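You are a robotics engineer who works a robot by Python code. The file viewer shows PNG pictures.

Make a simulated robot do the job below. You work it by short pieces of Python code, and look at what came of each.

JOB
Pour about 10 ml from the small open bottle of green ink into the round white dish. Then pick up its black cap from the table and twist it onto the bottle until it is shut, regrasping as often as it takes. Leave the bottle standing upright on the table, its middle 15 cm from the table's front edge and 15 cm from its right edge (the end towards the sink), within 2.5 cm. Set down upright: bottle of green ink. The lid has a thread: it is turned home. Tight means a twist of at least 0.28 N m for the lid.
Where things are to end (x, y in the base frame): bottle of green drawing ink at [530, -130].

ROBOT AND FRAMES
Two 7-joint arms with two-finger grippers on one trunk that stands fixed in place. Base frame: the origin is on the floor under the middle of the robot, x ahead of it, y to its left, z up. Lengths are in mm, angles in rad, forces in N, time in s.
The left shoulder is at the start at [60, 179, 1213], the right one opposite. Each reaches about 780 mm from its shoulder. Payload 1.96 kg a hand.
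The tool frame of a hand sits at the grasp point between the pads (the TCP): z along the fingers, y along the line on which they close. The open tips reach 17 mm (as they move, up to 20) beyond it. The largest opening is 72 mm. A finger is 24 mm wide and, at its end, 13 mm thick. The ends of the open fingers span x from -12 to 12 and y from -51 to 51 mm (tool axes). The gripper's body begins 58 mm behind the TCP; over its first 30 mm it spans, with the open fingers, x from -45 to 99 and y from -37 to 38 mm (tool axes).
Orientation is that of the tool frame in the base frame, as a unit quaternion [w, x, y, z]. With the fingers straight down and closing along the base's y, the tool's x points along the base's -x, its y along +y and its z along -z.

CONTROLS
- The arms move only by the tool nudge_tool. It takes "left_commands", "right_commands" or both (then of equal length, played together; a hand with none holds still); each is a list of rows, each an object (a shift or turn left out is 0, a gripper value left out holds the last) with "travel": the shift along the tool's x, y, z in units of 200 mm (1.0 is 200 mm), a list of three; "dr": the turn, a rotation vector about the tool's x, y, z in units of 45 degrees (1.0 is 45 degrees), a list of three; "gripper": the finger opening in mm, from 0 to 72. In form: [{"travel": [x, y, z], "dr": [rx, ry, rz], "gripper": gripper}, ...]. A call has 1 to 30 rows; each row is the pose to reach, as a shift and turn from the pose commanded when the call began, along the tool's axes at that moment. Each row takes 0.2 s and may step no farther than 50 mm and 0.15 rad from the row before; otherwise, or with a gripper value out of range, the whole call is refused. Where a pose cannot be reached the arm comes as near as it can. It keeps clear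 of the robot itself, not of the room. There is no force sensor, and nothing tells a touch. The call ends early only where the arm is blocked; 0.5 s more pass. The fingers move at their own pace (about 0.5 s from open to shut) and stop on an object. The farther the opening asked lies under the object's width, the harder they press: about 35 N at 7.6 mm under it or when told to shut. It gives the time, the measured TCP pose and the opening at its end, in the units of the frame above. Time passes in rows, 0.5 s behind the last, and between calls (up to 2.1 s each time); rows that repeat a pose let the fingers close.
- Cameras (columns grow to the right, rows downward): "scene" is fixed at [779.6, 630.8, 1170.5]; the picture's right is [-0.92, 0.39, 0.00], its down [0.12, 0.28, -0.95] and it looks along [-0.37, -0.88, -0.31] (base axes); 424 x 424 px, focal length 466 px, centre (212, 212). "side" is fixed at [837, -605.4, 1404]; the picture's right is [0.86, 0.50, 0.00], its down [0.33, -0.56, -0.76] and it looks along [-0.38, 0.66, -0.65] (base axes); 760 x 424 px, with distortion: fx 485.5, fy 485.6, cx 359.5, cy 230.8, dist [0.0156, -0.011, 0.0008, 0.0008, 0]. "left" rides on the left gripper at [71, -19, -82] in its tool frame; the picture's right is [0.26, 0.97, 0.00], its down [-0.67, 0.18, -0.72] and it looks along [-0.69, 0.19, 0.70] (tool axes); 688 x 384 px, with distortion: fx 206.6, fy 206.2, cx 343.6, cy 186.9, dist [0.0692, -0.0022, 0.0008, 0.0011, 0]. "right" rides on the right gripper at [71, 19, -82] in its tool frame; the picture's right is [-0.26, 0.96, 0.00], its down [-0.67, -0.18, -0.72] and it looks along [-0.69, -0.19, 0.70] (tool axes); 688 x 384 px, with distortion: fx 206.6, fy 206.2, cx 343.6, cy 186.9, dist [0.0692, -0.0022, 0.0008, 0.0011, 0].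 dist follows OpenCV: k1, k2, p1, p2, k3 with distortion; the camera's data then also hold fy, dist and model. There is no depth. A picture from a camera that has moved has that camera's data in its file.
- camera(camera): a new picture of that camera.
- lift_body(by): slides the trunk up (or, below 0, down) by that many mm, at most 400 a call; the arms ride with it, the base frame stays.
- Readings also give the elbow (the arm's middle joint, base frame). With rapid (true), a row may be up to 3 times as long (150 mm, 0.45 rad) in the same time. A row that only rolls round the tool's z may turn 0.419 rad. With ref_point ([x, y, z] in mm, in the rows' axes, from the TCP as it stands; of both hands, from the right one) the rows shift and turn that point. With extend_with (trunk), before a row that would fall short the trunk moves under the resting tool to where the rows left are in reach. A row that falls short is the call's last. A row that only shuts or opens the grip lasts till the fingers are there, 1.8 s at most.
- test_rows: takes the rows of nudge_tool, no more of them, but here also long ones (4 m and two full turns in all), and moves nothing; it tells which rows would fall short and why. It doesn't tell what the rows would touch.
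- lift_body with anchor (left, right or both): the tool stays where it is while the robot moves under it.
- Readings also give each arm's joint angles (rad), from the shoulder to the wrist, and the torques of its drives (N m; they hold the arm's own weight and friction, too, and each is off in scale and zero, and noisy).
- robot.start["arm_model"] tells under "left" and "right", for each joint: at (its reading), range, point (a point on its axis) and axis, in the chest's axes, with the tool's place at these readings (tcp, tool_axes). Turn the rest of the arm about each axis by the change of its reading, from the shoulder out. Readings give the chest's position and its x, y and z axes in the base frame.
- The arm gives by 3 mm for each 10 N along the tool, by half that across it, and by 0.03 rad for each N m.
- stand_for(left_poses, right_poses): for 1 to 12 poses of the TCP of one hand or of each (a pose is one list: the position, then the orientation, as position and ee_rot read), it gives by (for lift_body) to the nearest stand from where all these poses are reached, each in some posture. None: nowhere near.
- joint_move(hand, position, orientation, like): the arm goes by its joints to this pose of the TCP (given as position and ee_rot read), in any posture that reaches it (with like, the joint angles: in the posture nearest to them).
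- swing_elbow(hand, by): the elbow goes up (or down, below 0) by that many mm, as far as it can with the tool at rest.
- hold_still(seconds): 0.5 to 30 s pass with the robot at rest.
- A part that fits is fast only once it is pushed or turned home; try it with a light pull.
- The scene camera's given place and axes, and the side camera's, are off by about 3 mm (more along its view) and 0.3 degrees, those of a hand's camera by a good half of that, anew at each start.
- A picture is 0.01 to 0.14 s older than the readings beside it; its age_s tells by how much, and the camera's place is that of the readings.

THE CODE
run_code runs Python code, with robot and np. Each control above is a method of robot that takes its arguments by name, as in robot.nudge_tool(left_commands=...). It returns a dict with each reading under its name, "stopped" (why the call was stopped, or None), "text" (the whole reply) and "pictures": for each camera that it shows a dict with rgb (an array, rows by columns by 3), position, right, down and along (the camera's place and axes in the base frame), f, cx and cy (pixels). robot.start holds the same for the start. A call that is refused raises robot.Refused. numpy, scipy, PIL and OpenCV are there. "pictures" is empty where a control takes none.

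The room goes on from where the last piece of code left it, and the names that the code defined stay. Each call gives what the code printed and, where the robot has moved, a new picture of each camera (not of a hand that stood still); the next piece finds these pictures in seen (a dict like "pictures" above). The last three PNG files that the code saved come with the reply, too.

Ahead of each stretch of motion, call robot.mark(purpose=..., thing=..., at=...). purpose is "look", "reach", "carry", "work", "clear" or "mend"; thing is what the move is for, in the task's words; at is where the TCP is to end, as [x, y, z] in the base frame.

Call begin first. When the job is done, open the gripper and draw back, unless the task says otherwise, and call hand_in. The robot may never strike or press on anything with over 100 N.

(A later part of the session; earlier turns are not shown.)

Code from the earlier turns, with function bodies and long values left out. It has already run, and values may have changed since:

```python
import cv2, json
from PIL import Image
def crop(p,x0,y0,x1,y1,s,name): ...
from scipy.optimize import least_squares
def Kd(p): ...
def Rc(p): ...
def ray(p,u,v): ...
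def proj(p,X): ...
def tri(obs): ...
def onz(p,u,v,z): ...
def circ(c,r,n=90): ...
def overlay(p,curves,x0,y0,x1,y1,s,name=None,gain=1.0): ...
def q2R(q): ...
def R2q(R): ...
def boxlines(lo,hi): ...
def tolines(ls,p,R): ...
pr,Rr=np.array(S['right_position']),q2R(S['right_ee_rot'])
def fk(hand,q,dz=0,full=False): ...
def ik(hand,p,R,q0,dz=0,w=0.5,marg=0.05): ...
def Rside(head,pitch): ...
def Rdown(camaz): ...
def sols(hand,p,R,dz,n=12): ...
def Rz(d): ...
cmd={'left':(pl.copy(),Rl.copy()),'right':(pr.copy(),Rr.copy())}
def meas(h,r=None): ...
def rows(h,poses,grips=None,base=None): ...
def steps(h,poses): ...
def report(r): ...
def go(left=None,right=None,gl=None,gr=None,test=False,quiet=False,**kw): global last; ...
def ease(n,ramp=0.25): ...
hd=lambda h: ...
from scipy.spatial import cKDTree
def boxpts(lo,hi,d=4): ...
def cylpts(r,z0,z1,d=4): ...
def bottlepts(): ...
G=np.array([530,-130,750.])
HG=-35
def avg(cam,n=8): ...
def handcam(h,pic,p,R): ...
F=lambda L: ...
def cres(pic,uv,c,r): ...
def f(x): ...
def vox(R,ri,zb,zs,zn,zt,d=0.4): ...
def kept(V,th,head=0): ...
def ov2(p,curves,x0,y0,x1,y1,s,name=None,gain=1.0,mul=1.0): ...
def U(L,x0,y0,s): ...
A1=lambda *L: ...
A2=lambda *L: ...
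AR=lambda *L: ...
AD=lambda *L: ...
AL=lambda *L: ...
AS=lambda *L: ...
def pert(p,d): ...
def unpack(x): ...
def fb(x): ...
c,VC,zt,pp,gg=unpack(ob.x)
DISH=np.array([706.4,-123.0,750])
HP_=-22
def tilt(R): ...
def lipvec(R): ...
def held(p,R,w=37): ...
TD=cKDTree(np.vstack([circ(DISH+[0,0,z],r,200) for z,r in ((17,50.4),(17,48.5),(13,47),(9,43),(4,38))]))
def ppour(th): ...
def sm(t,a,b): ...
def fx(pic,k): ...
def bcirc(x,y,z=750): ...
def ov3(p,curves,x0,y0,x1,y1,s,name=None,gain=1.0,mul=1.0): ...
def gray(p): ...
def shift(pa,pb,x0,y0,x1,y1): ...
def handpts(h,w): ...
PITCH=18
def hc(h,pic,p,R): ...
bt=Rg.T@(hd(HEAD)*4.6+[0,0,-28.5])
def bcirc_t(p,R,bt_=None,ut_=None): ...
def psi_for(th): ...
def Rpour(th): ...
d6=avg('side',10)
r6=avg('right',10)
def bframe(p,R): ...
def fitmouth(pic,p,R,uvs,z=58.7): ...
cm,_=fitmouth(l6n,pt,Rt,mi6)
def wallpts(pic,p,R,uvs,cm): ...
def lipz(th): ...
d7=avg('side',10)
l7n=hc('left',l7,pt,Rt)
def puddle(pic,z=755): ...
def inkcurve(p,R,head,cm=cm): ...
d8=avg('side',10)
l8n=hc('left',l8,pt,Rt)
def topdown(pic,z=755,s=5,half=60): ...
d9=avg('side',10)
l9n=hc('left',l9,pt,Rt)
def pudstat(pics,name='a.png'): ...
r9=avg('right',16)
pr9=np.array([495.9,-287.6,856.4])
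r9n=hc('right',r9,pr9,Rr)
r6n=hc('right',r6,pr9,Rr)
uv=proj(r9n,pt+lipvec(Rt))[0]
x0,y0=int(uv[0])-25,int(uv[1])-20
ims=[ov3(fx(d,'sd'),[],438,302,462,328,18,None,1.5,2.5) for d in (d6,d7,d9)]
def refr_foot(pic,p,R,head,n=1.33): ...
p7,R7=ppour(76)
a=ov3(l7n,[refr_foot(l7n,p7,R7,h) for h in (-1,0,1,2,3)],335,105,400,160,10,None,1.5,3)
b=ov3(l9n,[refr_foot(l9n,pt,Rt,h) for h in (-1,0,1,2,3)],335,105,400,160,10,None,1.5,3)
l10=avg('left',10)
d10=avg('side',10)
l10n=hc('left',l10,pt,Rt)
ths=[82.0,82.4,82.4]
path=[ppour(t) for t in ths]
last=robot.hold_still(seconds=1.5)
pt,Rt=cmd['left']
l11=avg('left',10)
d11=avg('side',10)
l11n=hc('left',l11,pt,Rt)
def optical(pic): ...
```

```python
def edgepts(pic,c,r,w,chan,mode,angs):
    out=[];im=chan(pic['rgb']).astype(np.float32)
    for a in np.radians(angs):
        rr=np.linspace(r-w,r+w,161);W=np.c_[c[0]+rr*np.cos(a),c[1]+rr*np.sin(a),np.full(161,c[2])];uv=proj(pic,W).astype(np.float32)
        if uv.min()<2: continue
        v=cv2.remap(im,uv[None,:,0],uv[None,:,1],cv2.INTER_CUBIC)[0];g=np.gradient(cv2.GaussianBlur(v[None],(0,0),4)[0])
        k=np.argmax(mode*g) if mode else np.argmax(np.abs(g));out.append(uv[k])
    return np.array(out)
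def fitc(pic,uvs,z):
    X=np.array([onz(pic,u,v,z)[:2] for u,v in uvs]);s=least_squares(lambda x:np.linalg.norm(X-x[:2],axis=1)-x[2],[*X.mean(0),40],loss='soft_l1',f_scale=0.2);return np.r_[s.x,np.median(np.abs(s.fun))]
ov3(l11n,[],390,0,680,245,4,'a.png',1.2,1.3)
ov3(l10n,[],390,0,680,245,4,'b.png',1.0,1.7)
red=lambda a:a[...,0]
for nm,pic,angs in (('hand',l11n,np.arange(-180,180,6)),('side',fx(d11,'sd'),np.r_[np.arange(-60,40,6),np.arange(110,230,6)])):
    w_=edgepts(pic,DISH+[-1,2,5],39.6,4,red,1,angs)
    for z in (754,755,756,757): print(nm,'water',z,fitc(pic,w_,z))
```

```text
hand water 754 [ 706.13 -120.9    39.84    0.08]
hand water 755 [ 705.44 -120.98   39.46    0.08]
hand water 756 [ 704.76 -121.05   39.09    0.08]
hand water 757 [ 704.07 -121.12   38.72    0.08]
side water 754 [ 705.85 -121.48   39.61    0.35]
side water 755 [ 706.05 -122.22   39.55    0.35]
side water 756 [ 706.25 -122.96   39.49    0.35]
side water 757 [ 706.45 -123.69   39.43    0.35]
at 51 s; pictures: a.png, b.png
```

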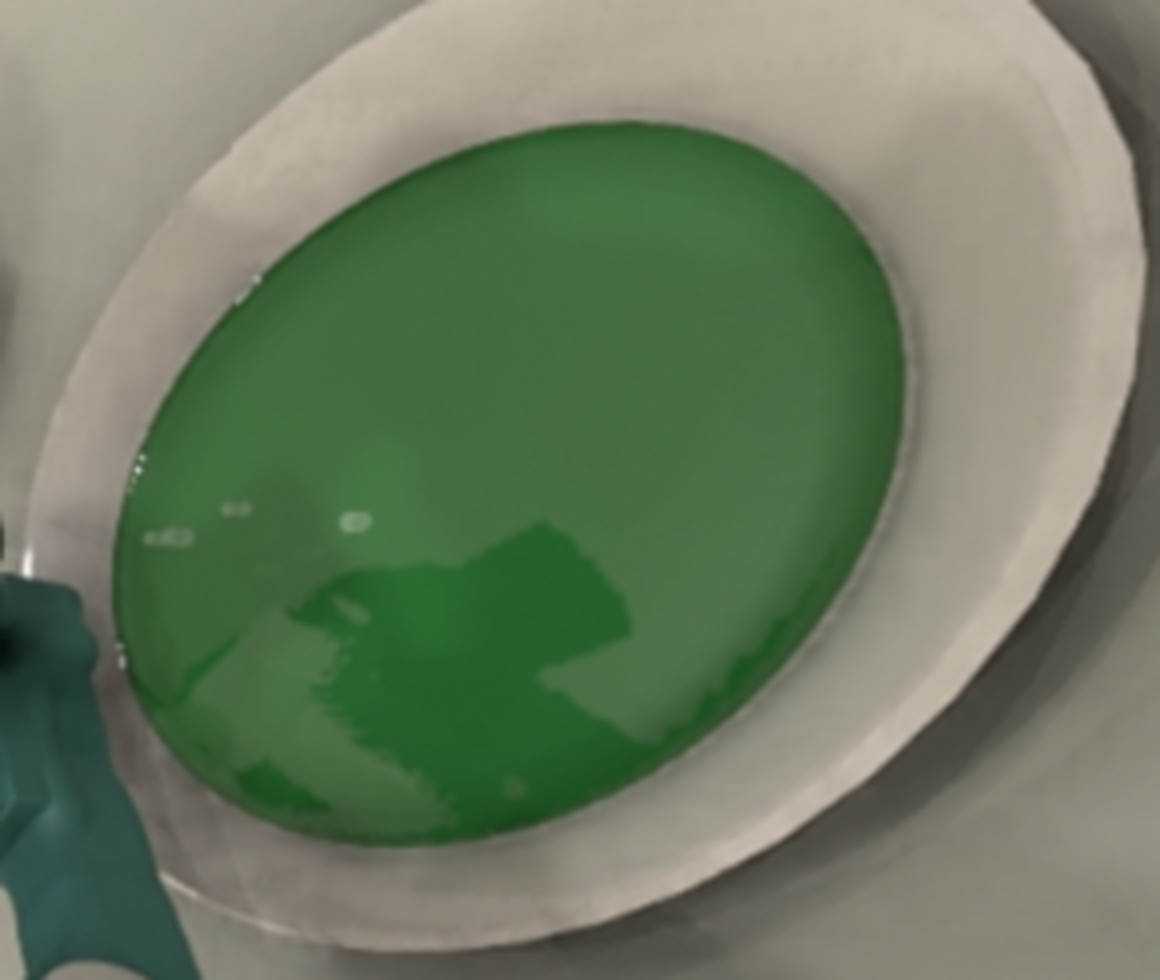

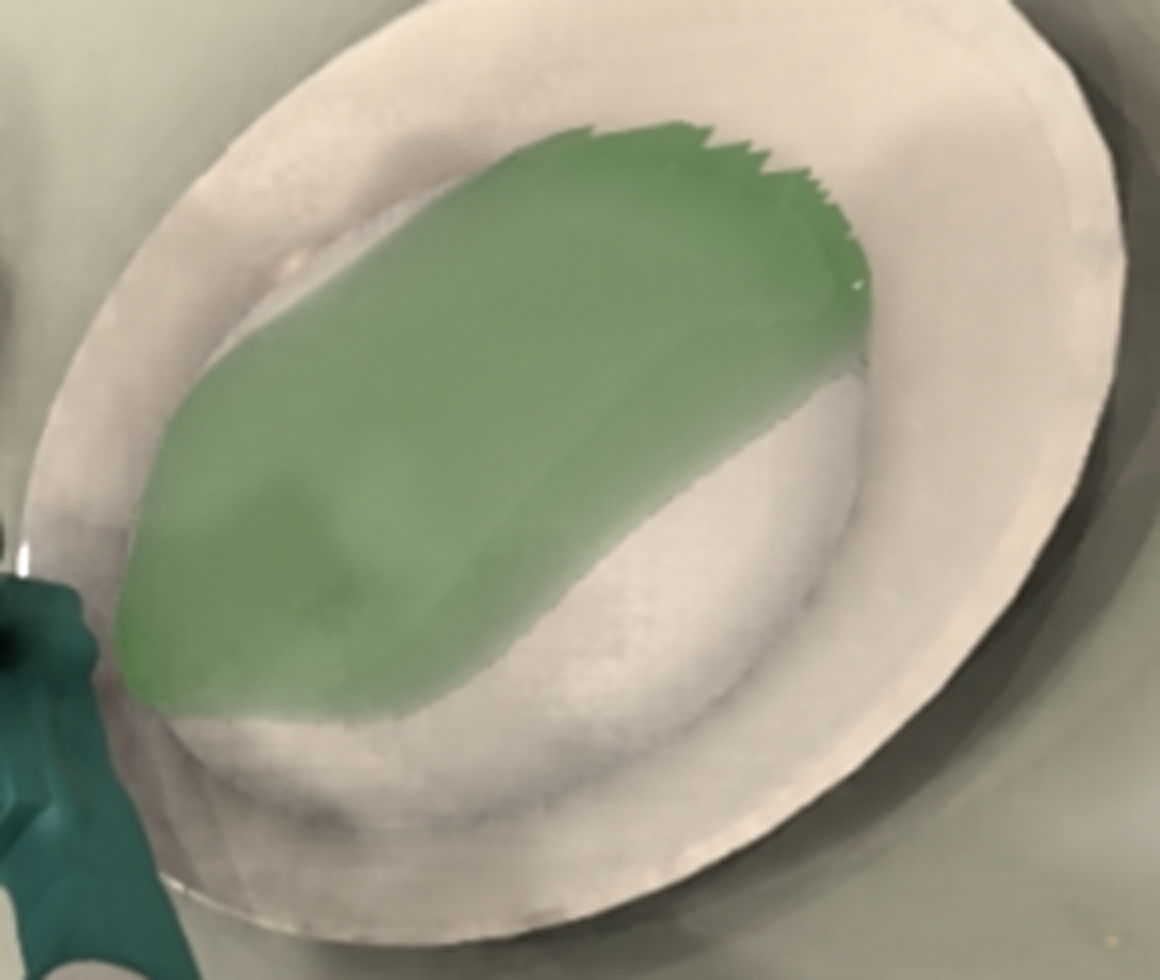

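```python
Q=lambda L:U(L,390,0,4)
rim10=Q([(22,545),(45,430),(100,302),(190,185),(300,85),(420,2),(1012,2),(1075,72),(1110,155),(1126,262),(1112,378),(1075,495),(1010,605),(940,692),(855,770),(770,835),(660,893),(540,932),(400,946),(280,928),(170,885)])
rim11=Q([(28,550),(52,430),(110,300),(190,197),(310,90),(440,2),(1032,2),(1092,72),(1130,155),(1145,262),(1133,378),(1095,495),(1030,605),(955,695),(870,775),(780,840),(670,898),(540,938),(400,951),(280,930),(170,880)])
fl10=Q([(864,420),(852,500),(812,597),(750,672),(670,735),(590,783),(500,815),(400,828),(300,818),(230,785),(175,730),(225,343),(280,278),(350,225),(420,190)])
w11=edgepts(l11n,DISH+[-1,2,5],39.6,4,red,1,np.arange(-180,180,6))
for zr in (765,766,767,768):
    a=fitc(l10n,rim10,zr);b=fitc(l11n,rim11,zr)
    zf=least_squares(lambda z:fitc(l10n,fl10,z[0])[:2]-a[:2],[753.]).x[0];f_=fitc(l10n,fl10,zf)
    zw=least_squares(lambda z:fitc(l11n,w11,z[0])[:2]-b[:2],[755.]).x[0];w_=fitc(l11n,w11,zw)
    sl=(a[2]-1.2-f_[2])/(zr-zf)
    d1=zw-zf;d2=(w_[2]-f_[2])/sl
    print(zr,a,b,'floor',round(zf,2),f_,'water',round(zw,2),w_,'slope',round(sl,2),'depth',round(d1,2),round(d2,2),'ml',round(np.pi*((f_[2]+w_[2])/2)**2*d1/1000,1),round(np.pi*((f_[2]+w_[2])/2)**2*d2/1000,1))
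```

```text
765 [ 706.21 -121.86   50.36    0.13] [ 705.03 -121.01   49.8     0.05] floor 752.15 [ 706.24 -122.1    38.1     0.24] water 755.61 [ 705.03 -121.02   39.24    0.08] slope 0.86 depth 3.46 1.32 ml 16.2 6.2
766 [ 705.46 -121.93   49.83    0.13] [ 704.28 -121.09   49.28    0.05] floor 753.28 [ 705.48 -122.17   37.71    0.24] water 756.71 [ 704.28 -121.1    38.83    0.08] slope 0.86 depth 3.42 1.3 ml 15.7 6.0
767 [ 704.71 -122.     49.31    0.13] [ 703.52 -121.17   48.75    0.05] floor 754.42 [ 704.73 -122.23   37.31    0.23] water 757.8 [ 703.53 -121.18   38.41    0.08] slope 0.86 depth 3.39 1.29 ml 15.2 5.8
768 [ 703.95 -122.06   48.78    0.13] [ 702.77 -121.25   48.23    0.05] floor 755.55 [ 703.97 -122.3    36.91    0.23] water 758.9 [ 702.77 -121.26   38.      0.08] slope 0.86 depth 3.35 1.27 ml 14.8 5.6
at 51 s; pictures: none, as the robot has not moved
```

```python
CAP=np.array([460.1,-60.9,750])
def armpts(h,p,R,q0,dz=-183):
    q,e=ik(h,np.array(p,float),R,np.array(q0),dz);P_,RR,pts_,_=fk(h,q,dz,True)
    seg=[pts_[4]+(pts_[5]-pts_[4])*s for s in np.linspace(0,1,12)]+[pts_[3]]
    return np.array(seg),q
cmd['right']=(np.array([496.0,-287.5,856.5]),Rr)
p0r=cmd['right'][0];AZ0=-12
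prc=CAP+[0,0,62]
rpath=[]
for i in range(1,27):
    s=sm(i,0,24);xy=p0r[:2]+(prc[:2]-p0r[:2])*s;z=p0r[2]+(prc[2]-p0r[2])*sm(i,10,26)
    rpath.append((np.r_[xy,z],Rdown(-180+(AZ0+180)*ease(26,0.15)[i-1])))
print(steps('right',rpath))
HR=handpts('right',50)
RW=np.vstack([HR@R.T+p for p,R in rpath[12::2]+[rpath[-1],(CAP+[0,0,23],Rdown(AZ0))]]);TR=cKDTree(RW)
for w,hh in (([690,-50,815],-20),([680,-25,815],-20),([660,-20,815],-20),([670,-5,815],-18),([640,-20,815],-28),([620,-30,815],-35)):
    R=Rside(hh,PITCH);seg,q=armpts('left',w,R,[0.1,1.3,0.6,1.3,-0.1,-0.7,2.55])
    print(w,hh,round(TR.query(held(np.array(w,float),R))[0].min()),round(TR.query(seg)[0].min()-48),q)
```

```text
(np.float64(14.47329270844316), 0.13266122110286419)
[690, -50, 815] -20 1 4 [ 0.03  1.32  0.6   1.24  0.   -0.57  2.52]
[680, -25, 815] -20 19 19 [ 0.11  1.28  0.61  1.35 -0.07 -0.6   2.56]
[660, -20, 815] -20 18 16 [ 0.14  1.24  0.61  1.47 -0.07 -0.67  2.57]
[670, -5, 815] -18 28 27 [ 0.15  1.25  0.61  1.45 -0.05 -0.66  2.57]
[640, -20, 815] -28 33 35 [ 0.25  1.23  0.66  1.56 -0.31 -0.62  2.65]
[620, -30, 815] -35 29 42 [ 0.31  1.24  0.71  1.61 -0.5  -0.58  2.71]
at 51 s; pictures: none, as the robot has not moved
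```

```python
p0=cmd['left'][0];ps=psi_for(82.4);W_=np.array([630,-30,815.])
e=ease(22,0.3)
path=[]
for i in range(1,23):
    s=sm(i,6,22);ee=sm(i,0,17)
    path.append((p0+(W_-p0)*s+[0,0,3*np.sin(np.pi*i/22)],Rside(HP_+(HG-HP_)*s,PITCH)@Rz(ps*(1-ee))))
print(steps('left',path),[(round(TD.query(held(*a))[0].min()),round(tilt(a[1]))) for a in path[::2]])
t=go(left=path,gl=0,test=True)
if 'every row' in t['text']:
    robot.mark(purpose='carry',thing='bottle of green ink',at=W_.tolist())
    r=go(left=path,gl=0)
```

```text
(np.float64(10.599651724804762), 0.13182835549862415) [(10, 82), (10, 76), (13, 66), (16, 52), (17, 38), (17, 24), (18, 12), (21, 3), (30, 0), (42, 0), (49, 0)]
every row is in reach
t 56.2 stopped None chest z 1030.4
left [630.4 -29.5 815. ] err [0.4 0.5 0. ] [-0.04  0.    0.03] grip 35.9 
   q [ 0.44  1.4   0.92  1.57 -0.44 -0.48  2.4 ] tau [ -0.14 -13.59   7.05  -2.39  -0.4   -0.84  -0.02]
right [ 495.6 -287.   856.7] err [-0.4  0.5  0.2] [0. 0. 0.] grip 72.0 
   q [ 0.19  0.64 -0.07  1.65  0.06  0.85 -0.28] tau [  0.27 -19.23  -0.4   -6.9    0.07   0.18  -0.02]
at 57 s; pictures: scene, left, side
```

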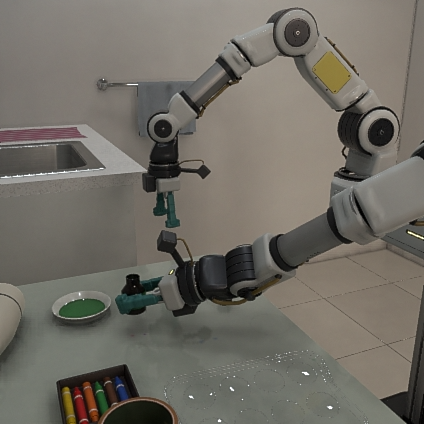

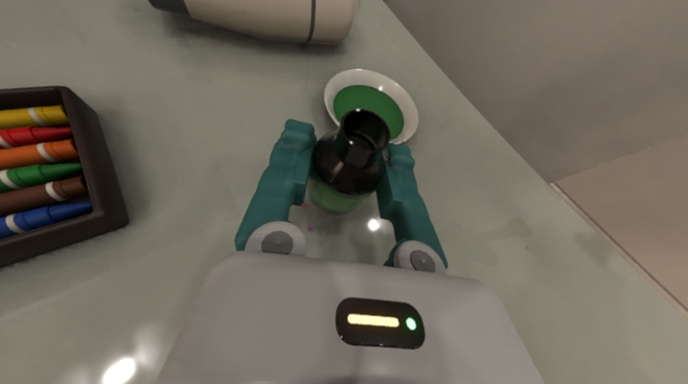

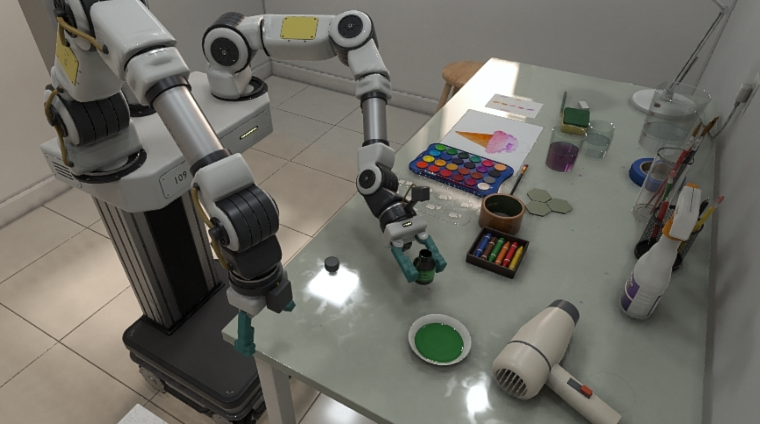

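```python
prc=CAP+[0,0,45]
rpath=[];e=ease(26,0.15)
for i in range(1,27):
    s=sm(i,0,22);xy=p0r[:2]+(prc[:2]-p0r[:2])*s;z=p0r[2]+(prc[2]-p0r[2])*sm(i,10,26)
    rpath.append((np.r_[xy,z],Rdown(-180+(AZ0+180)*e[i-1])))
g=[None]*10+[44]*16
t=go(right=rpath,gr=g,test=True)
if 'every row' in t['text']:
    robot.mark(purpose='reach',thing='black cap',at=(CAP+[0,0,23]).tolist())
    r=go(right=rpath,gr=g)
```

```text
every row is in reach
t 62.7 stopped None chest z 1030.4
left [630.4 -29.3 815.1] err [0.4 0.7 0.1] [-0.07 -0.16  0.17] grip 35.9 
   q [ 0.44  1.4   0.92  1.57 -0.44 -0.48  2.4 ] tau [ -0.2  -13.21   7.09  -2.34  -0.41  -0.91  -0.02]
right [459.7 -61.2 795.4] err [-0.4 -0.3  0.4] [-0.22  0.14  0.07] grip 44.1 
   q [ 0.16  0.79  0.55  1.8  -0.59  0.72 -2.22] tau [  0.68 -18.79   1.95  -5.09   0.03   0.09  -0.02]
at 63 s; pictures: scene, right, side
```

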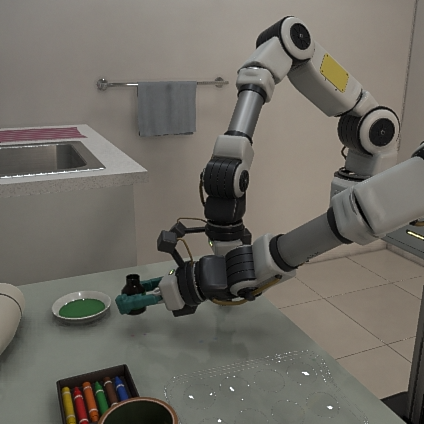

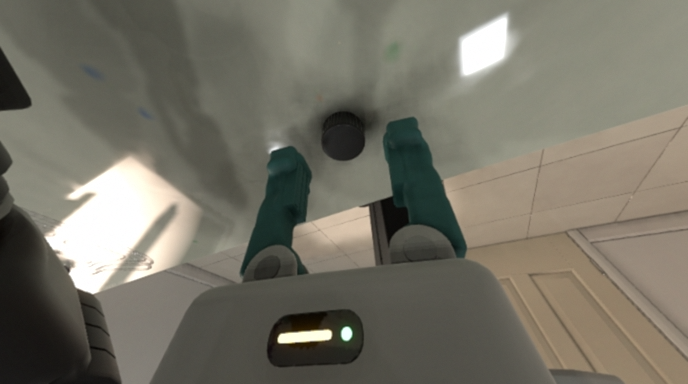

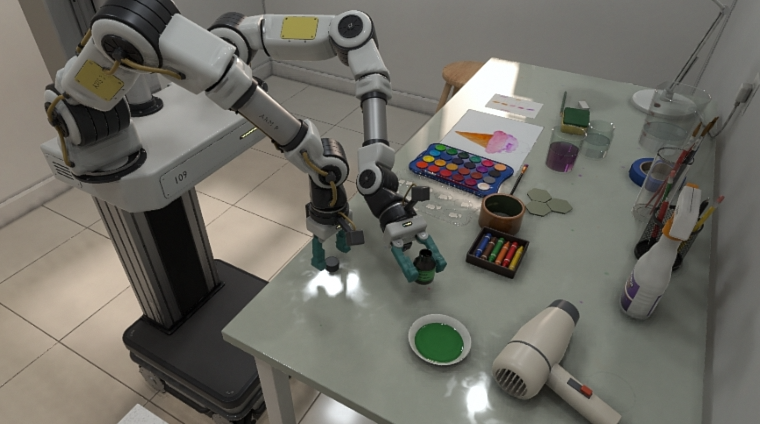

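```python
r12=avg('right',10);d12=avg('side',10)
pm,Rm=meas('right');ptr=(pm+cmd['right'][0])/2
r12n=hc('right',r12,ptr,Rm)
def ccirc(c): return [circ(c,13.35),circ(np.array(c)+[0,0,15.5],13.35)]
axis=np.array([ptr+Rm@[0,0,z] for z in (-20,0,20,45)])
ov3(r12n,ccirc(CAP)+[axis],260,100,450,240,6,'a.png',1.8)
def tipl(p,R,w): return tolines(boxlines([-12,w/2,2],[12,w/2+13,19.5])+boxlines([-12,-w/2-13,2],[12,-w/2,19.5]),p,R)
ov3(fx(d12,'sd'),ccirc(CAP)+tipl(ptr,Rm,46),300,220,370,285,14,'b.png',1.5);
```

```text
at 63 s; pictures: a.png, b.png
```

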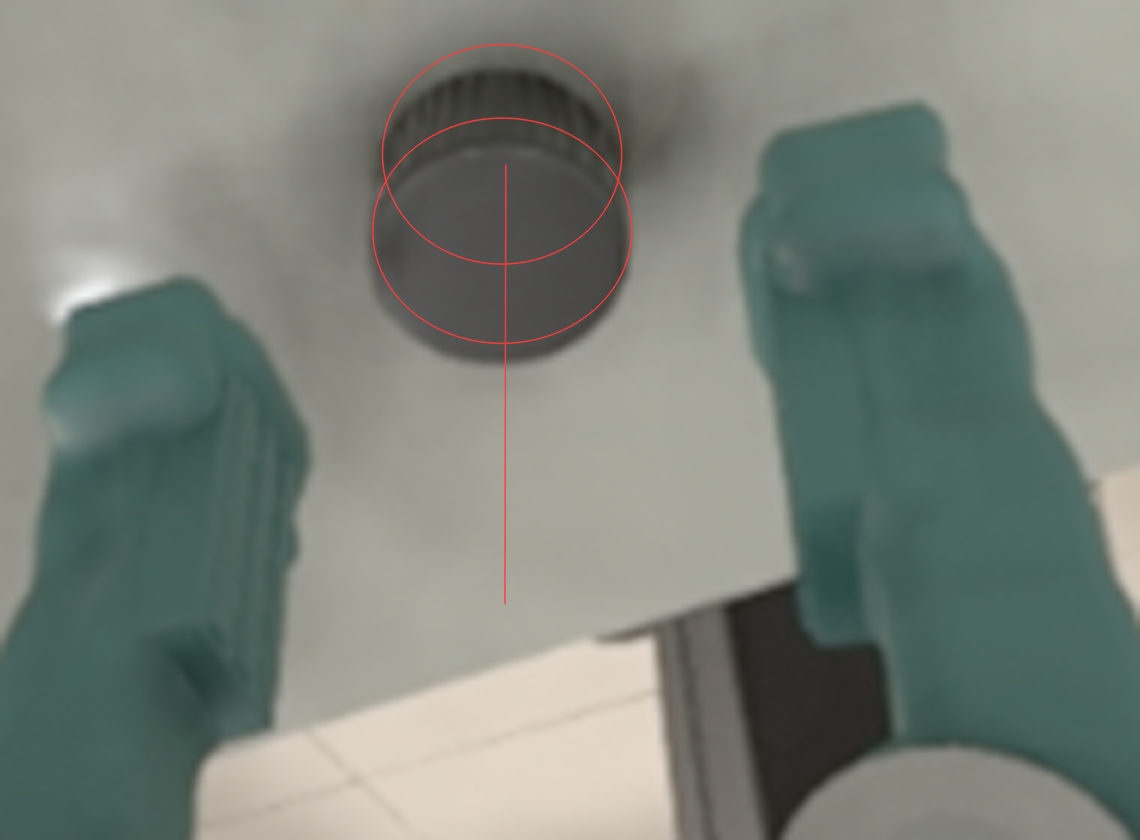

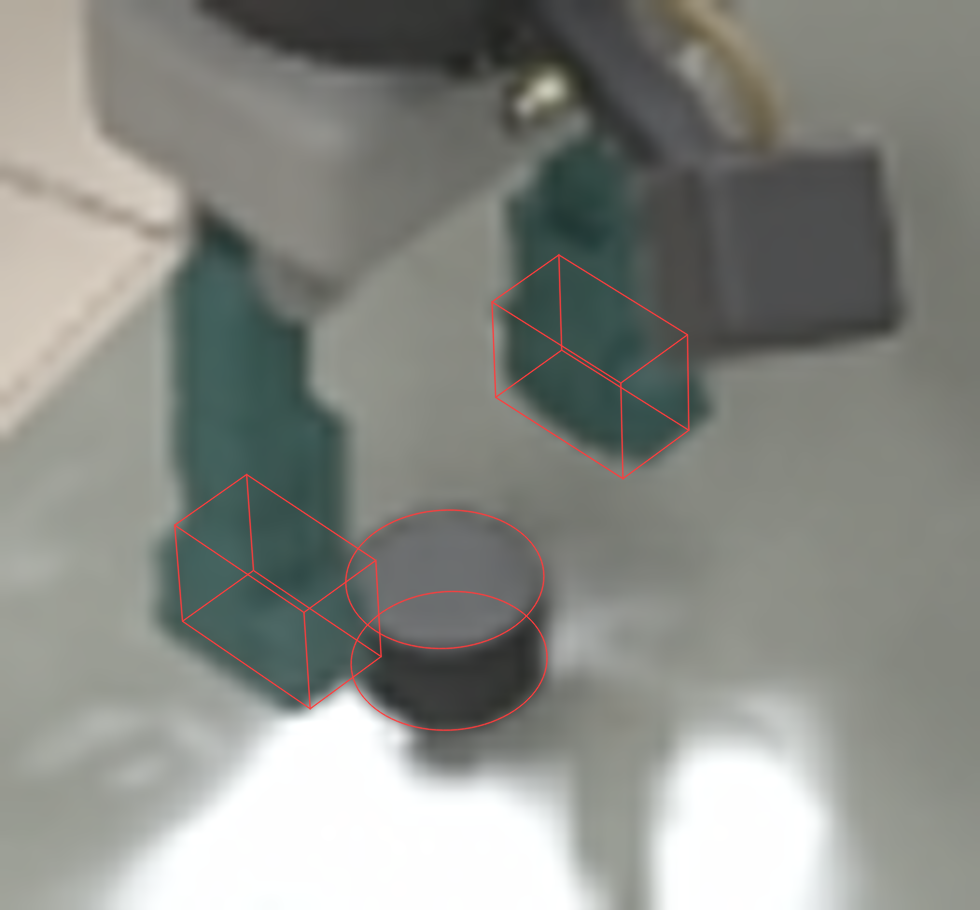

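```python
p0,R0=cmd['right'];pc=p0+R0@[-0.5,0,0];pc[2]=772.8
path=[(p0+(pc-p0)*s,R0) for s in ease(5,0.4)]+[(pc,R0)]*4+[(pc+[0,0,35*s],R0) for s in ease(6,0.4)]
g=[40]*6+[0]*9
robot.mark(purpose='reach',thing='black cap',at=pc.tolist())
r=go(right=path,gr=g)
```

```text
t 66.6 stopped None chest z 1030.4
left [630.4 -29.3 815.1] err [0.4 0.7 0.1] [-0.07 -0.16  0.17] grip 35.9 
   q [ 0.44  1.4   0.92  1.57 -0.44 -0.48  2.4 ] tau [ -0.1  -13.44   7.07  -2.3   -0.41  -0.93  -0.02]
right [459.5 -60.8 808.6] err [-0.11 -0.    0.8 ] [0.13 0.1  0.07] grip 27.0 
   q [ 0.18  0.75  0.57  1.81 -0.57  0.74 -2.24] tau [ -0.2  -17.2    2.37  -5.78   0.08   0.24   0.02]
at 67 s; pictures: scene, right, side
```

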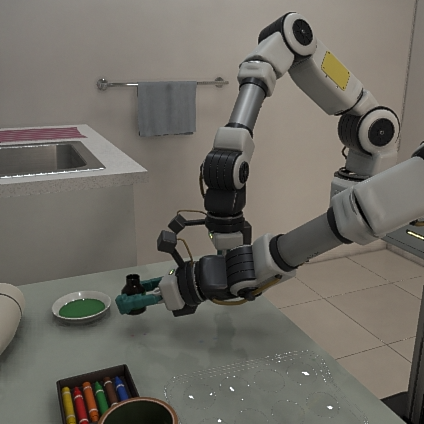

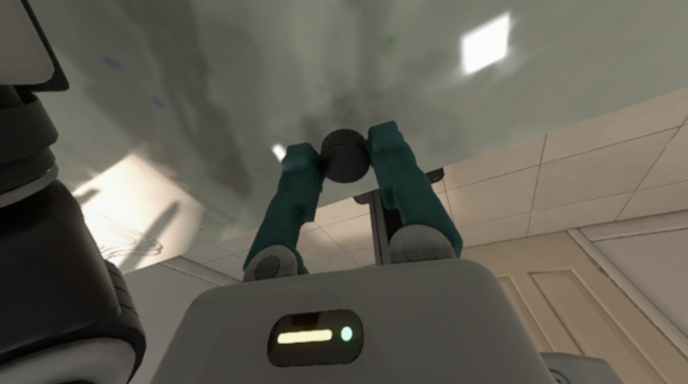

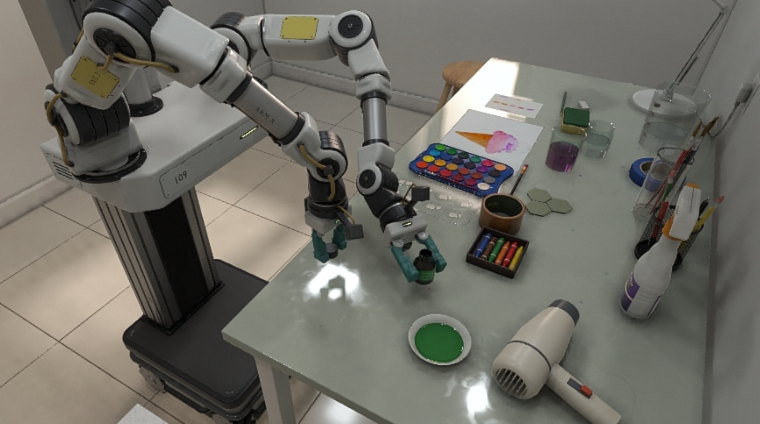

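```python
r13=avg('right',10);d13=avg('side',10)
pt,Rt=cmd['right']
CAPB=np.array([0,0,23.2])   # cap's bottom centre in the tool
r13n=hc('right',r13,pt,Rt)
a=ov3(r13n,ccirc(pt+Rt@CAPB),290,110,410,210,6,None,1.8)
b=ov3(fx(d13,'sd'),ccirc(pt+Rt@CAPB),300,225,350,275,12,None,1.8)
Image.fromarray(np.hstack([a,b])).save('a.png')
RG=Rside(HG,PITCH);pG=G-RG@bt;print(pG)
AZ1=5
pl0=cmd['left'][0];pr0=cmd['right'][0];prE=np.array([530,-130,842.])
def bez(P,s):
    P=[np.array(p,float) for p in P]
    while len(P)>1: P=[a+(b-a)*s for a,b in zip(P,P[1:])]
    return P[0]
N=28;Lp=[];Rp=[]
for i in range(1,N+1):
    s=sm(i,3,21);Lp.append((np.r_[pl0[:2]+(pG[:2]-pl0[:2])*s,pl0[2]+(pG[2]+0.3-pl0[2])*sm(i,12,27)],RG))
    s=sm(i,0,28)**0.75;Rp.append((bez([pr0,[455,-170,850],[545,-200,880],prE],s),Rdown(AZ0+(AZ1-AZ0)*sm(i,8,28))))
HR=np.vstack([handpts('right',27),cylpts(13.4,7.7,23.2,2)])
print(steps('left',Lp),steps('right',Rp))
print([round(cKDTree(held(*l)).query(HR@r_[1].T+r_[0])[0].min()) for l,r_ in zip(Lp,Rp)])
print([round(TD.query(held(*l))[0].min()) for l in Lp[::3]])
go(left=Lp,right=Rp,gl=0,gr=0,test=True);
```

```text
[ 526.23 -127.36  778.5 ]
(np.float64(11.817895235938979), 0.0) (np.float64(12.266418954351272), 0.02217877146971797)
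[40, 48, 57, 66, 73, 79, 82, 82, 77, 70, 62, 53, 41, 31, 22, 21, 12, 7, 9, 7, 8, 9, 10, 10, 11, 11, 10, 10]
[50, 50, 50, 56, 70, 87, 97, 97, 96, 95]
every row is in reach
at 67 s; pictures: scene, side, a.png
```

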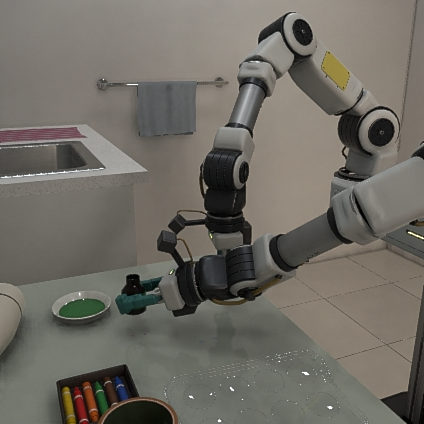

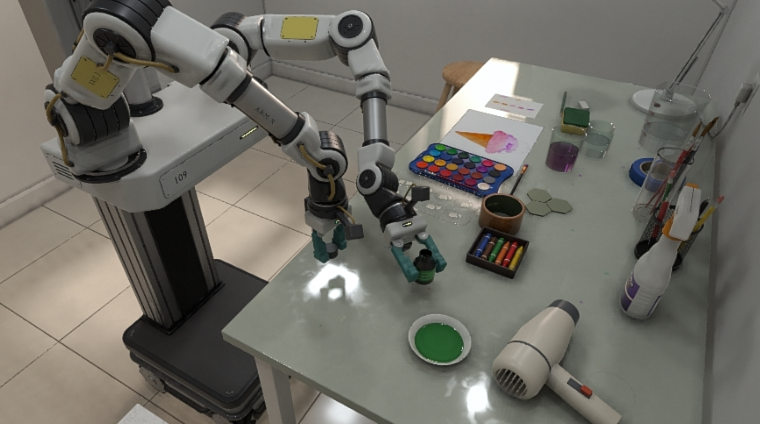

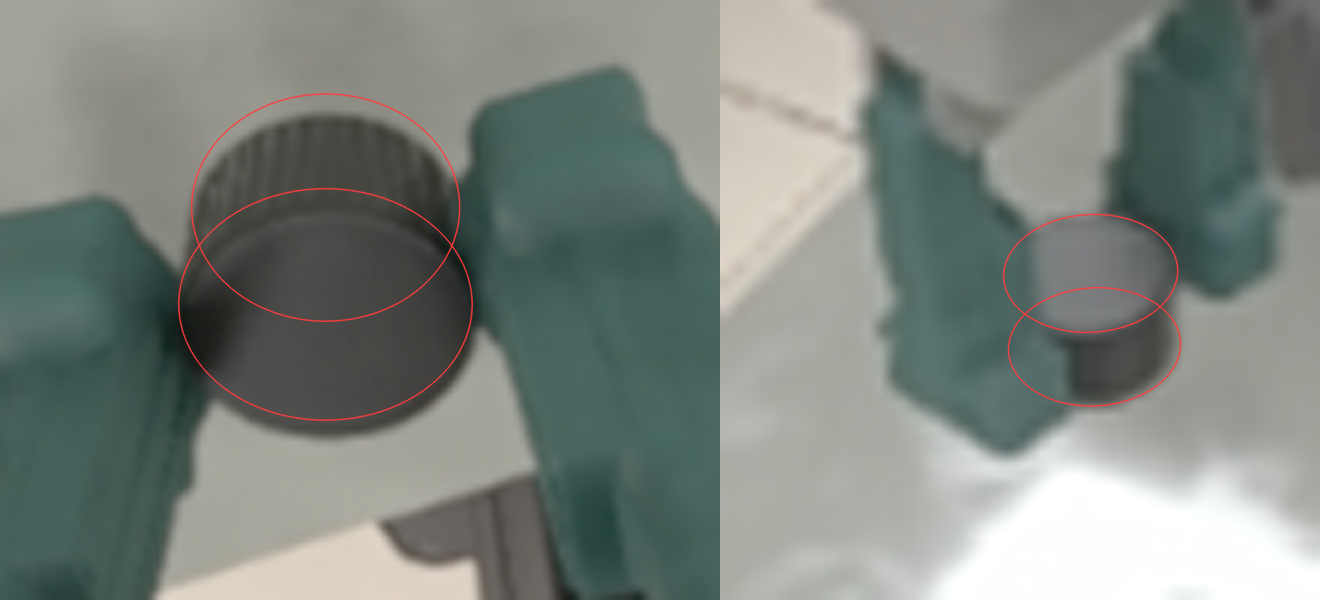

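```python
N=30;Lp=[];Rp=[];e=ease(30,0.2);prE=np.array([530,-130,843.])
for i in range(1,N+1):
    s=sm(i,2,20);Lp.append((np.r_[pl0[:2]+(pG[:2]-pl0[:2])*s,pl0[2]+(pG[2]+0.2-pl0[2])*sm(i,11,26)],RG))
    Rp.append((bez([pr0,[465,-170,845],[565,-195,862],prE],e[i-1]),Rdown(AZ0+(AZ1-AZ0)*sm(i,8,28))))
cl=[round(cKDTree(held(*l)).query(HR@r_[1].T+r_[0])[0].min()) for l,r_ in zip(Lp,Rp)];print(cl)
t=go(left=Lp,right=Rp,gl=0,gr=0,test=True)
if 'every row' in t['text'] and min(cl)>=9:
    robot.mark(purpose='carry',thing='bottle of green ink and its black cap',at=pG.tolist())
    r=go(left=Lp,right=Rp,gl=0,gr=0)
```

```text
[37, 39, 43, 46, 49, 53, 55, 54, 52, 46, 37, 32, 22, 11, 8, 10, 5, 2, 6, 10, 12, 13, 14, 15, 15, 14, 13, 12, 11, 11]
every row is in reach
at 67 s; pictures: scene, side
```

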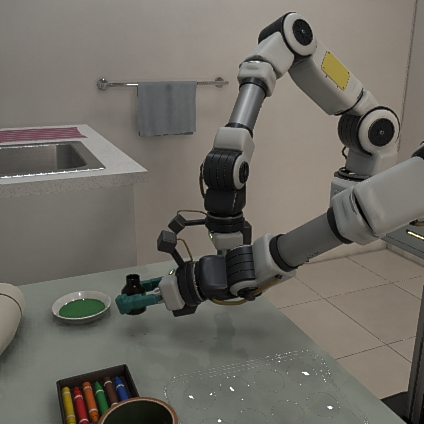

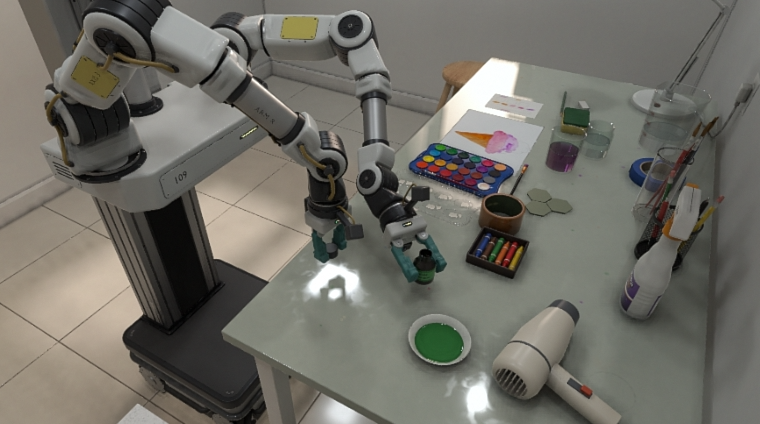

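```python
Lp=[];Rp=[]
for i in range(1,N+1):
    s=sm(i,3,23);Lp.append((np.r_[pl0[:2]+(pG[:2]-pl0[:2])*s,pl0[2]+(pG[2]+10-pl0[2])*sm(i,3,19)-9.8*sm(i,19,27)],RG))
    s=0.58*sm(i,0,17)+0.42*sm(i,13,30)
    Rp.append((bez([pr0,[460,-175,845],[565,-205,860],prE],s),Rdown(AZ0+(AZ1-AZ0)*sm(i,14,30))))
cl=[round(cKDTree(held(*l)).query(HR@r_[1].T+r_[0])[0].min()) for l,r_ in zip(Lp,Rp)];print(cl)
t=go(left=Lp,right=Rp,gl=0,gr=0,test=True)
if 'every row' in t['text'] and min(cl)>=10:
    robot.mark(purpose='carry',thing='bottle of green ink and its black cap',at=pG.tolist())
    r=go(left=Lp,right=Rp,gl=0,gr=0)
```

```text
[37, 42, 49, 58, 66, 74, 78, 81, 80, 74, 69, 62, 53, 44, 37, 33, 30, 23, 18, 14, 14, 14, 12, 13, 13, 13, 13, 12, 11, 11]
every row is in reach
t 72.9 stopped None chest z 1025.7
left [ 525.8 -127.7  777.8] err [-0.43 -0.34 -0.9 ] [-0.02 -0.    0.18] grip 35.9 
   q [ 0.21  1.43  0.87  1.78 -0.19 -0.87  2.24] tau [ -0.14 -12.12   6.73  -1.47  -0.76  -0.78  -0.02]
right [ 530.4 -129.2  844.6] err [0.4 0.8 1.6] [-0.23  0.1  -0.07] grip 27.0 
   q [ 0.28  0.81  0.54  1.52 -0.48  0.95 -2.82] tau [ -0.19 -19.29   2.32  -6.87   0.03   0.24  -0.08]
at 73 s; pictures: scene, right, left, side
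```

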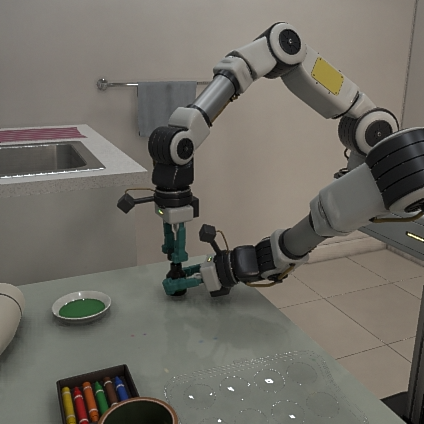

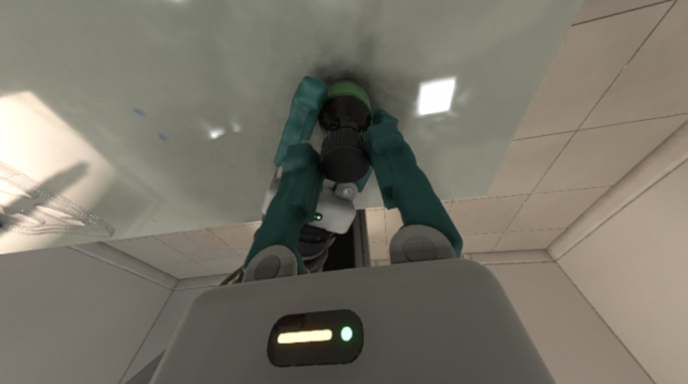

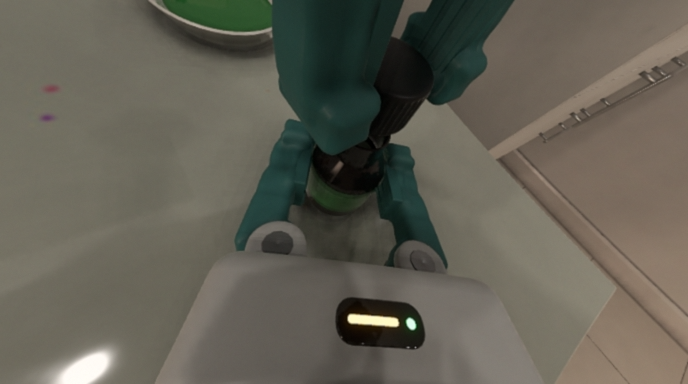

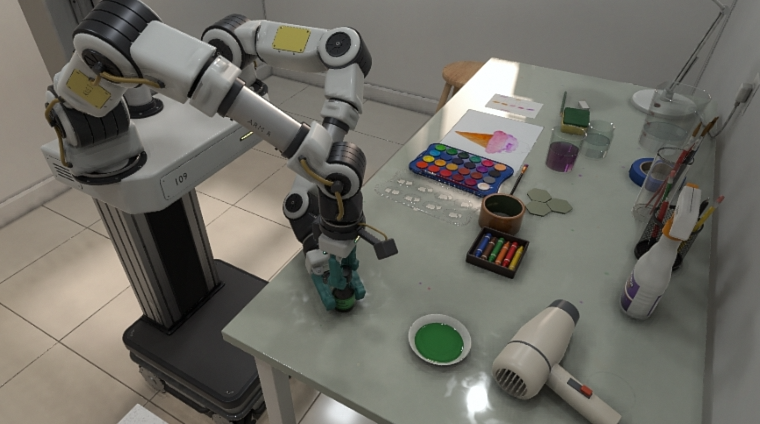

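```python
l14=avg('left',12);r14=avg('right',12);s14=avg('scene',12);d14=avg('side',12)
pL,RL=cmd['left'];pR,RR_=cmd['right']
l14n=hc('left',l14,pL,RL);r14n=hc('right',r14,pR,RR_)
C=bcirc_t(pL,RL)+ccirc(pR+RR_@CAPB)
a=ov3(l14n,C,295,25,455,225,5,None,2.0);b=ov3(l14n,[],295,25,455,225,5,None,2.0)
Image.fromarray(np.hstack([a,b])).save('a.png')
a=ov3(r14n,C,305,68,390,195,8,None,2.0);b=ov3(r14n,[],305,68,390,195,8,None,2.0)
Image.fromarray(np.hstack([a,b])).save('b.png')
a=ov3(fx(s14,'sc'),C,155,245,200,305,11,None,2.0);b=ov3(fx(d14,'sd'),C,320,258,370,318,11,None,2.0)
Image.fromarray(np.hstack([a,b])).save('c.png')
```

```text
at 73 s; pictures: a.png, b.png, c.png
```

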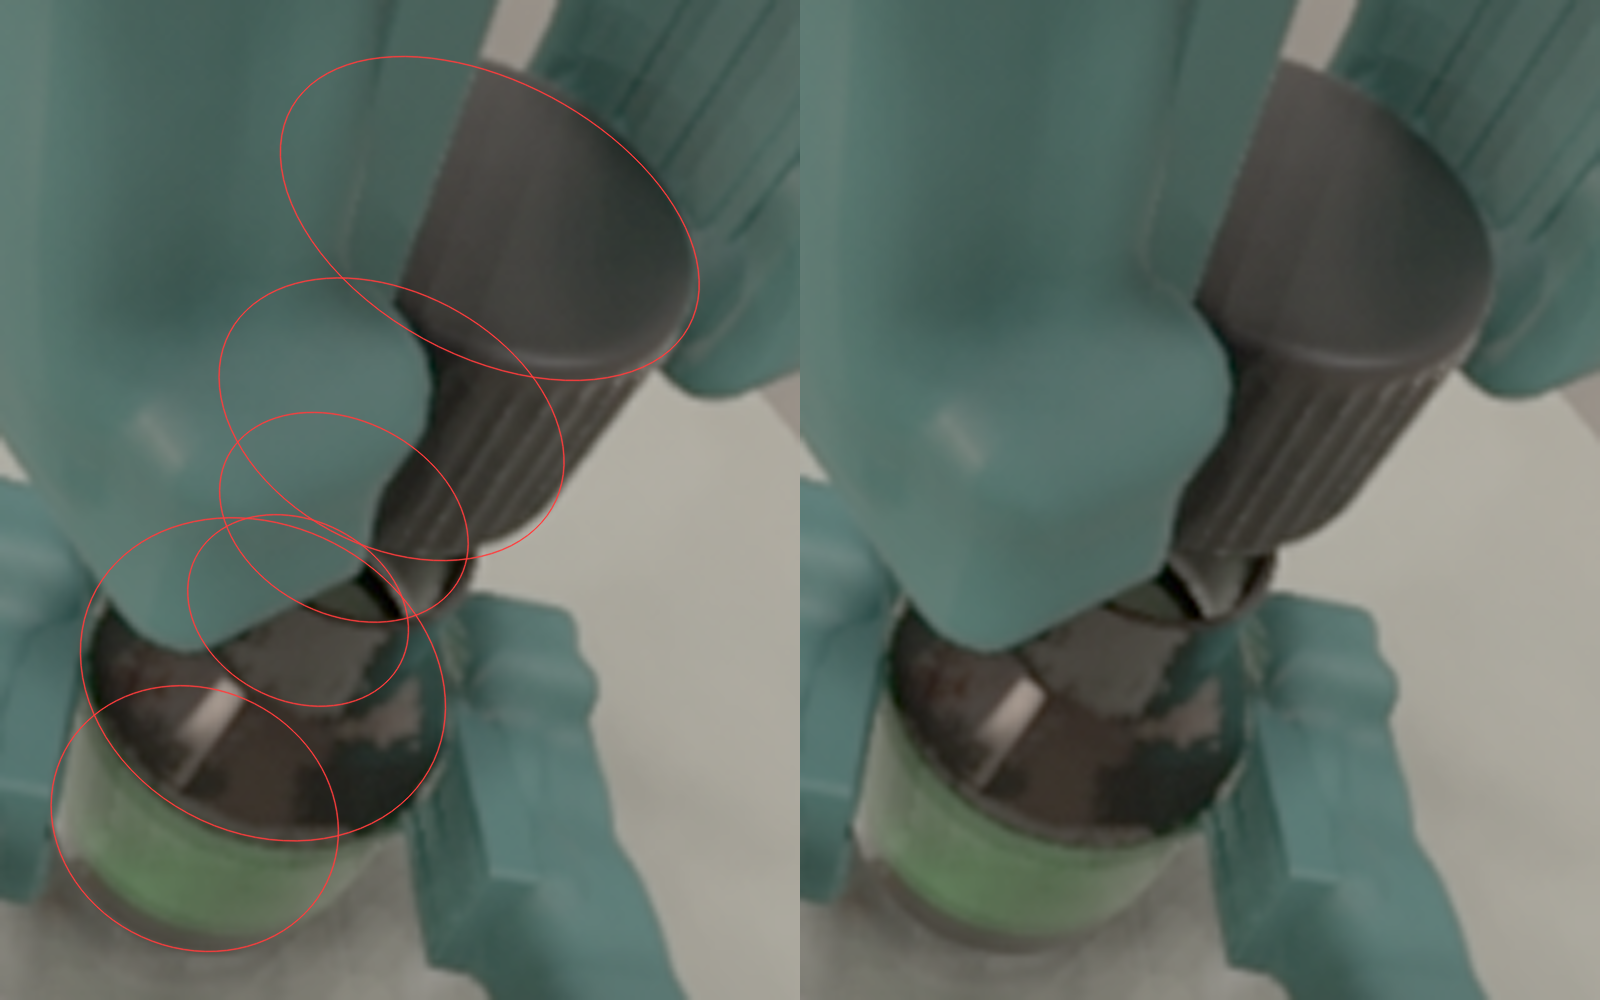

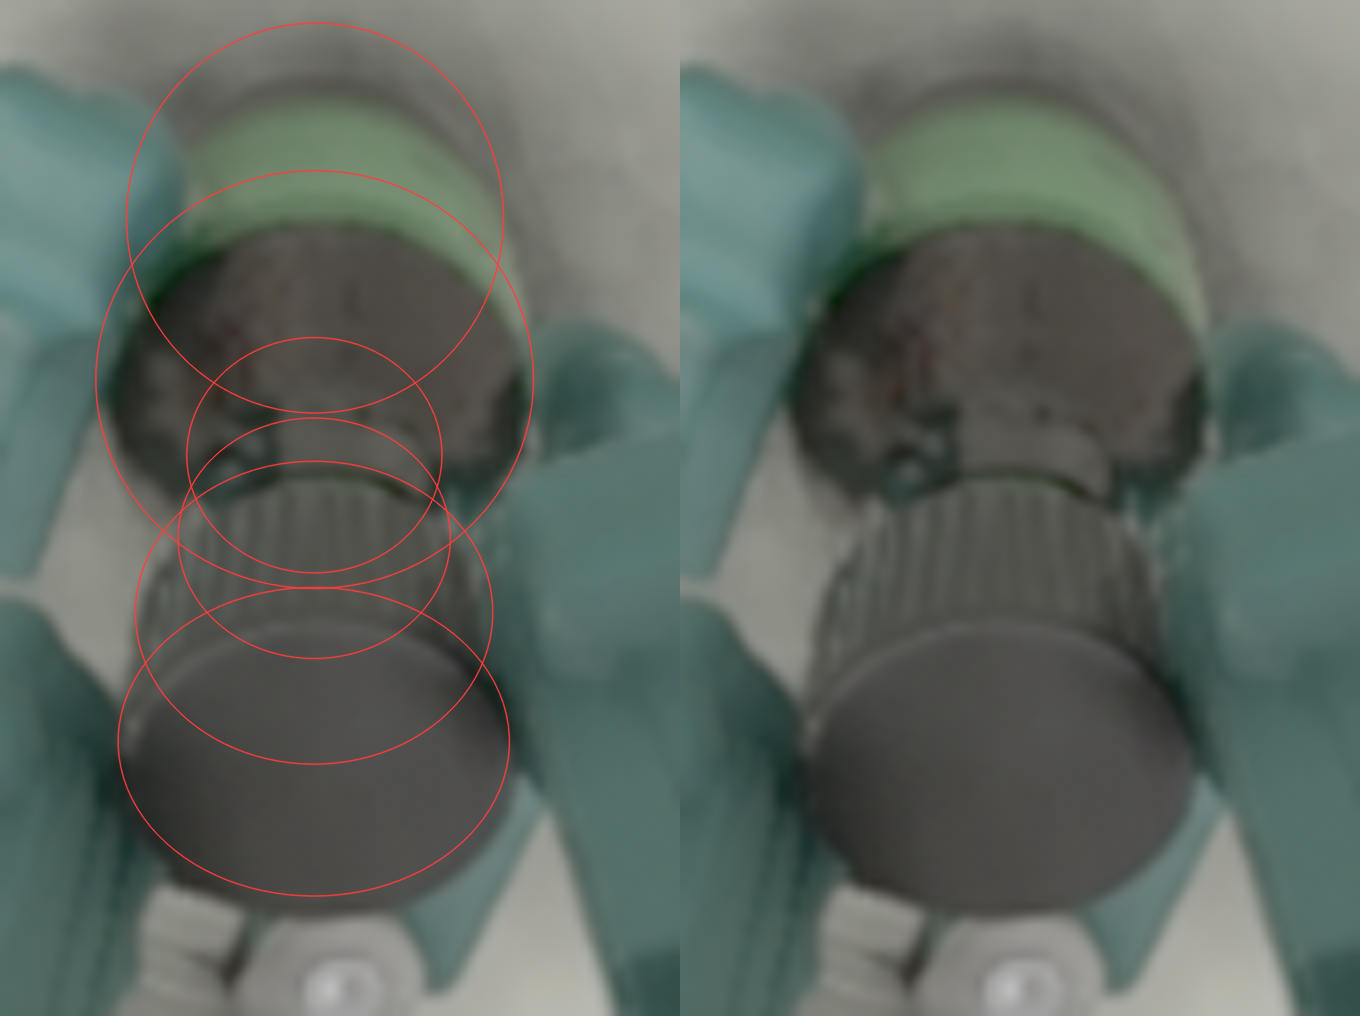

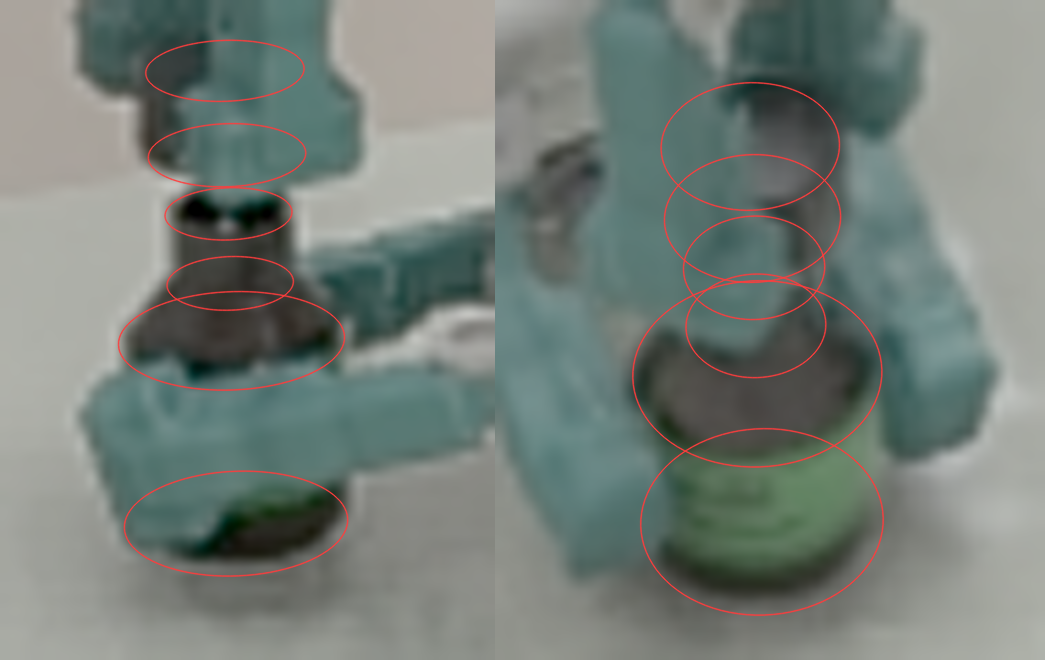

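```python
QL=lambda L:U(L,295,25,5);QR=lambda L:U(L,305,68,8)
OB={'ct':[('l',QL([(480,60),(560,93),(630,155),(680,220),(692,270),(660,345),(600,368),(540,367),(480,353)])),('r',QR([(315,617),(220,645),(150,710),(122,780),(170,870),(250,908),(330,917),(430,890),(500,830),(515,770),(470,680),(400,632)]))],
'cb':[('l',QL([(400,553),(450,553),(490,543),(530,520),(555,490)])),('r',QR([(320,481),(250,492),(200,515),(150,575),(390,497),(440,535)])),('s',U([(139,152)],155,245,11))],
'mo':[('l',QL([(477,565),(460,600),(420,622),(370,626),(320,613)])),('r',QR([(320,468),(270,476),(380,480),(410,497)])),('s',U([(171,215),(294,212)],155,245,11))],
'sh':[('l',QL([(90,660),(110,735),(170,800),(240,835),(310,847),(380,830),(430,785)])),('r',QR([(320,222),(230,240),(150,295),(110,390),(420,243),(490,300),(525,390)]))]}
def cerr(pic,uvs,c,r):
    P_=proj(pic,circ(c,r,721));out=[];ctr=P_.mean(0)
    for u in uvs:
        k=np.argmin(((P_[:-1]-u)**2).sum(1));t=P_[k+1]-P_[k];t/=np.linalg.norm(t);d=u-P_[k];out.append(d[0]*t[1]-d[1]*t[0])
    return np.array(out)
def ff(x):
    b=G+x[0:3];c_=pR+RR_@CAPB+x[3:6]
    Vv={'l':pert(l14n,np.r_[x[6:9],0,0,0]),'r':pert(r14n,np.r_[x[9:12],0,0,0]),'s':pert(VC['sc'],np.r_[x[12:14],0,0,0,0])}
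    rc,hc_,rm,rb,zs=13.2+x[14],15.3+x[15],10.8+x[16],19.3+x[17],35+x[18]
    geo={'ct':(c_+[0,0,hc_-.3],rc-.2),'cb':(c_,rc),'mo':(b+[0,0,58.7],rm),'sh':(b+[0,0,zs],rb)}
    res=[x/np.array([1,1,.6,1,1,1,.8,.8,.8,2,2,2,1,1,.3,.4,.2,.3,.6])]
    for k in OB:
        for v,uv in OB[k]: res.append(cerr(Vv[v],uv,*geo[k])/(0.6 if v!='s' else 0.3))
    return np.concatenate(res)
of=least_squares(ff,np.zeros(19),diff_step=None,x_scale=1.0,jac='3-point');print(of.x,np.sqrt(np.mean(of.fun**2)))
Cv=np.linalg.inv(of.jac.T@of.jac);Dm=np.zeros((3,19));Dm[:,3:6]=np.eye(3);Dm[:,:3]=-np.eye(3)
print('cap-bottle',of.x[3:6]-of.x[:3],np.sqrt(np.diag(Dm@Cv@Dm.T)))
```

```text
[-1.06 -0.11  0.52  0.74 -0.17 -0.27 -0.12  0.05  0.2  -0.21 -2.55 -0.23  0.35  0.43  0.24  0.57 -0.05 -0.13 -0.06] 0.6696935376294885
cap-bottle [ 1.81 -0.06 -0.79] [0.12 0.19 0.32]
at 73 s; pictures: none, as the robot has not moved
```

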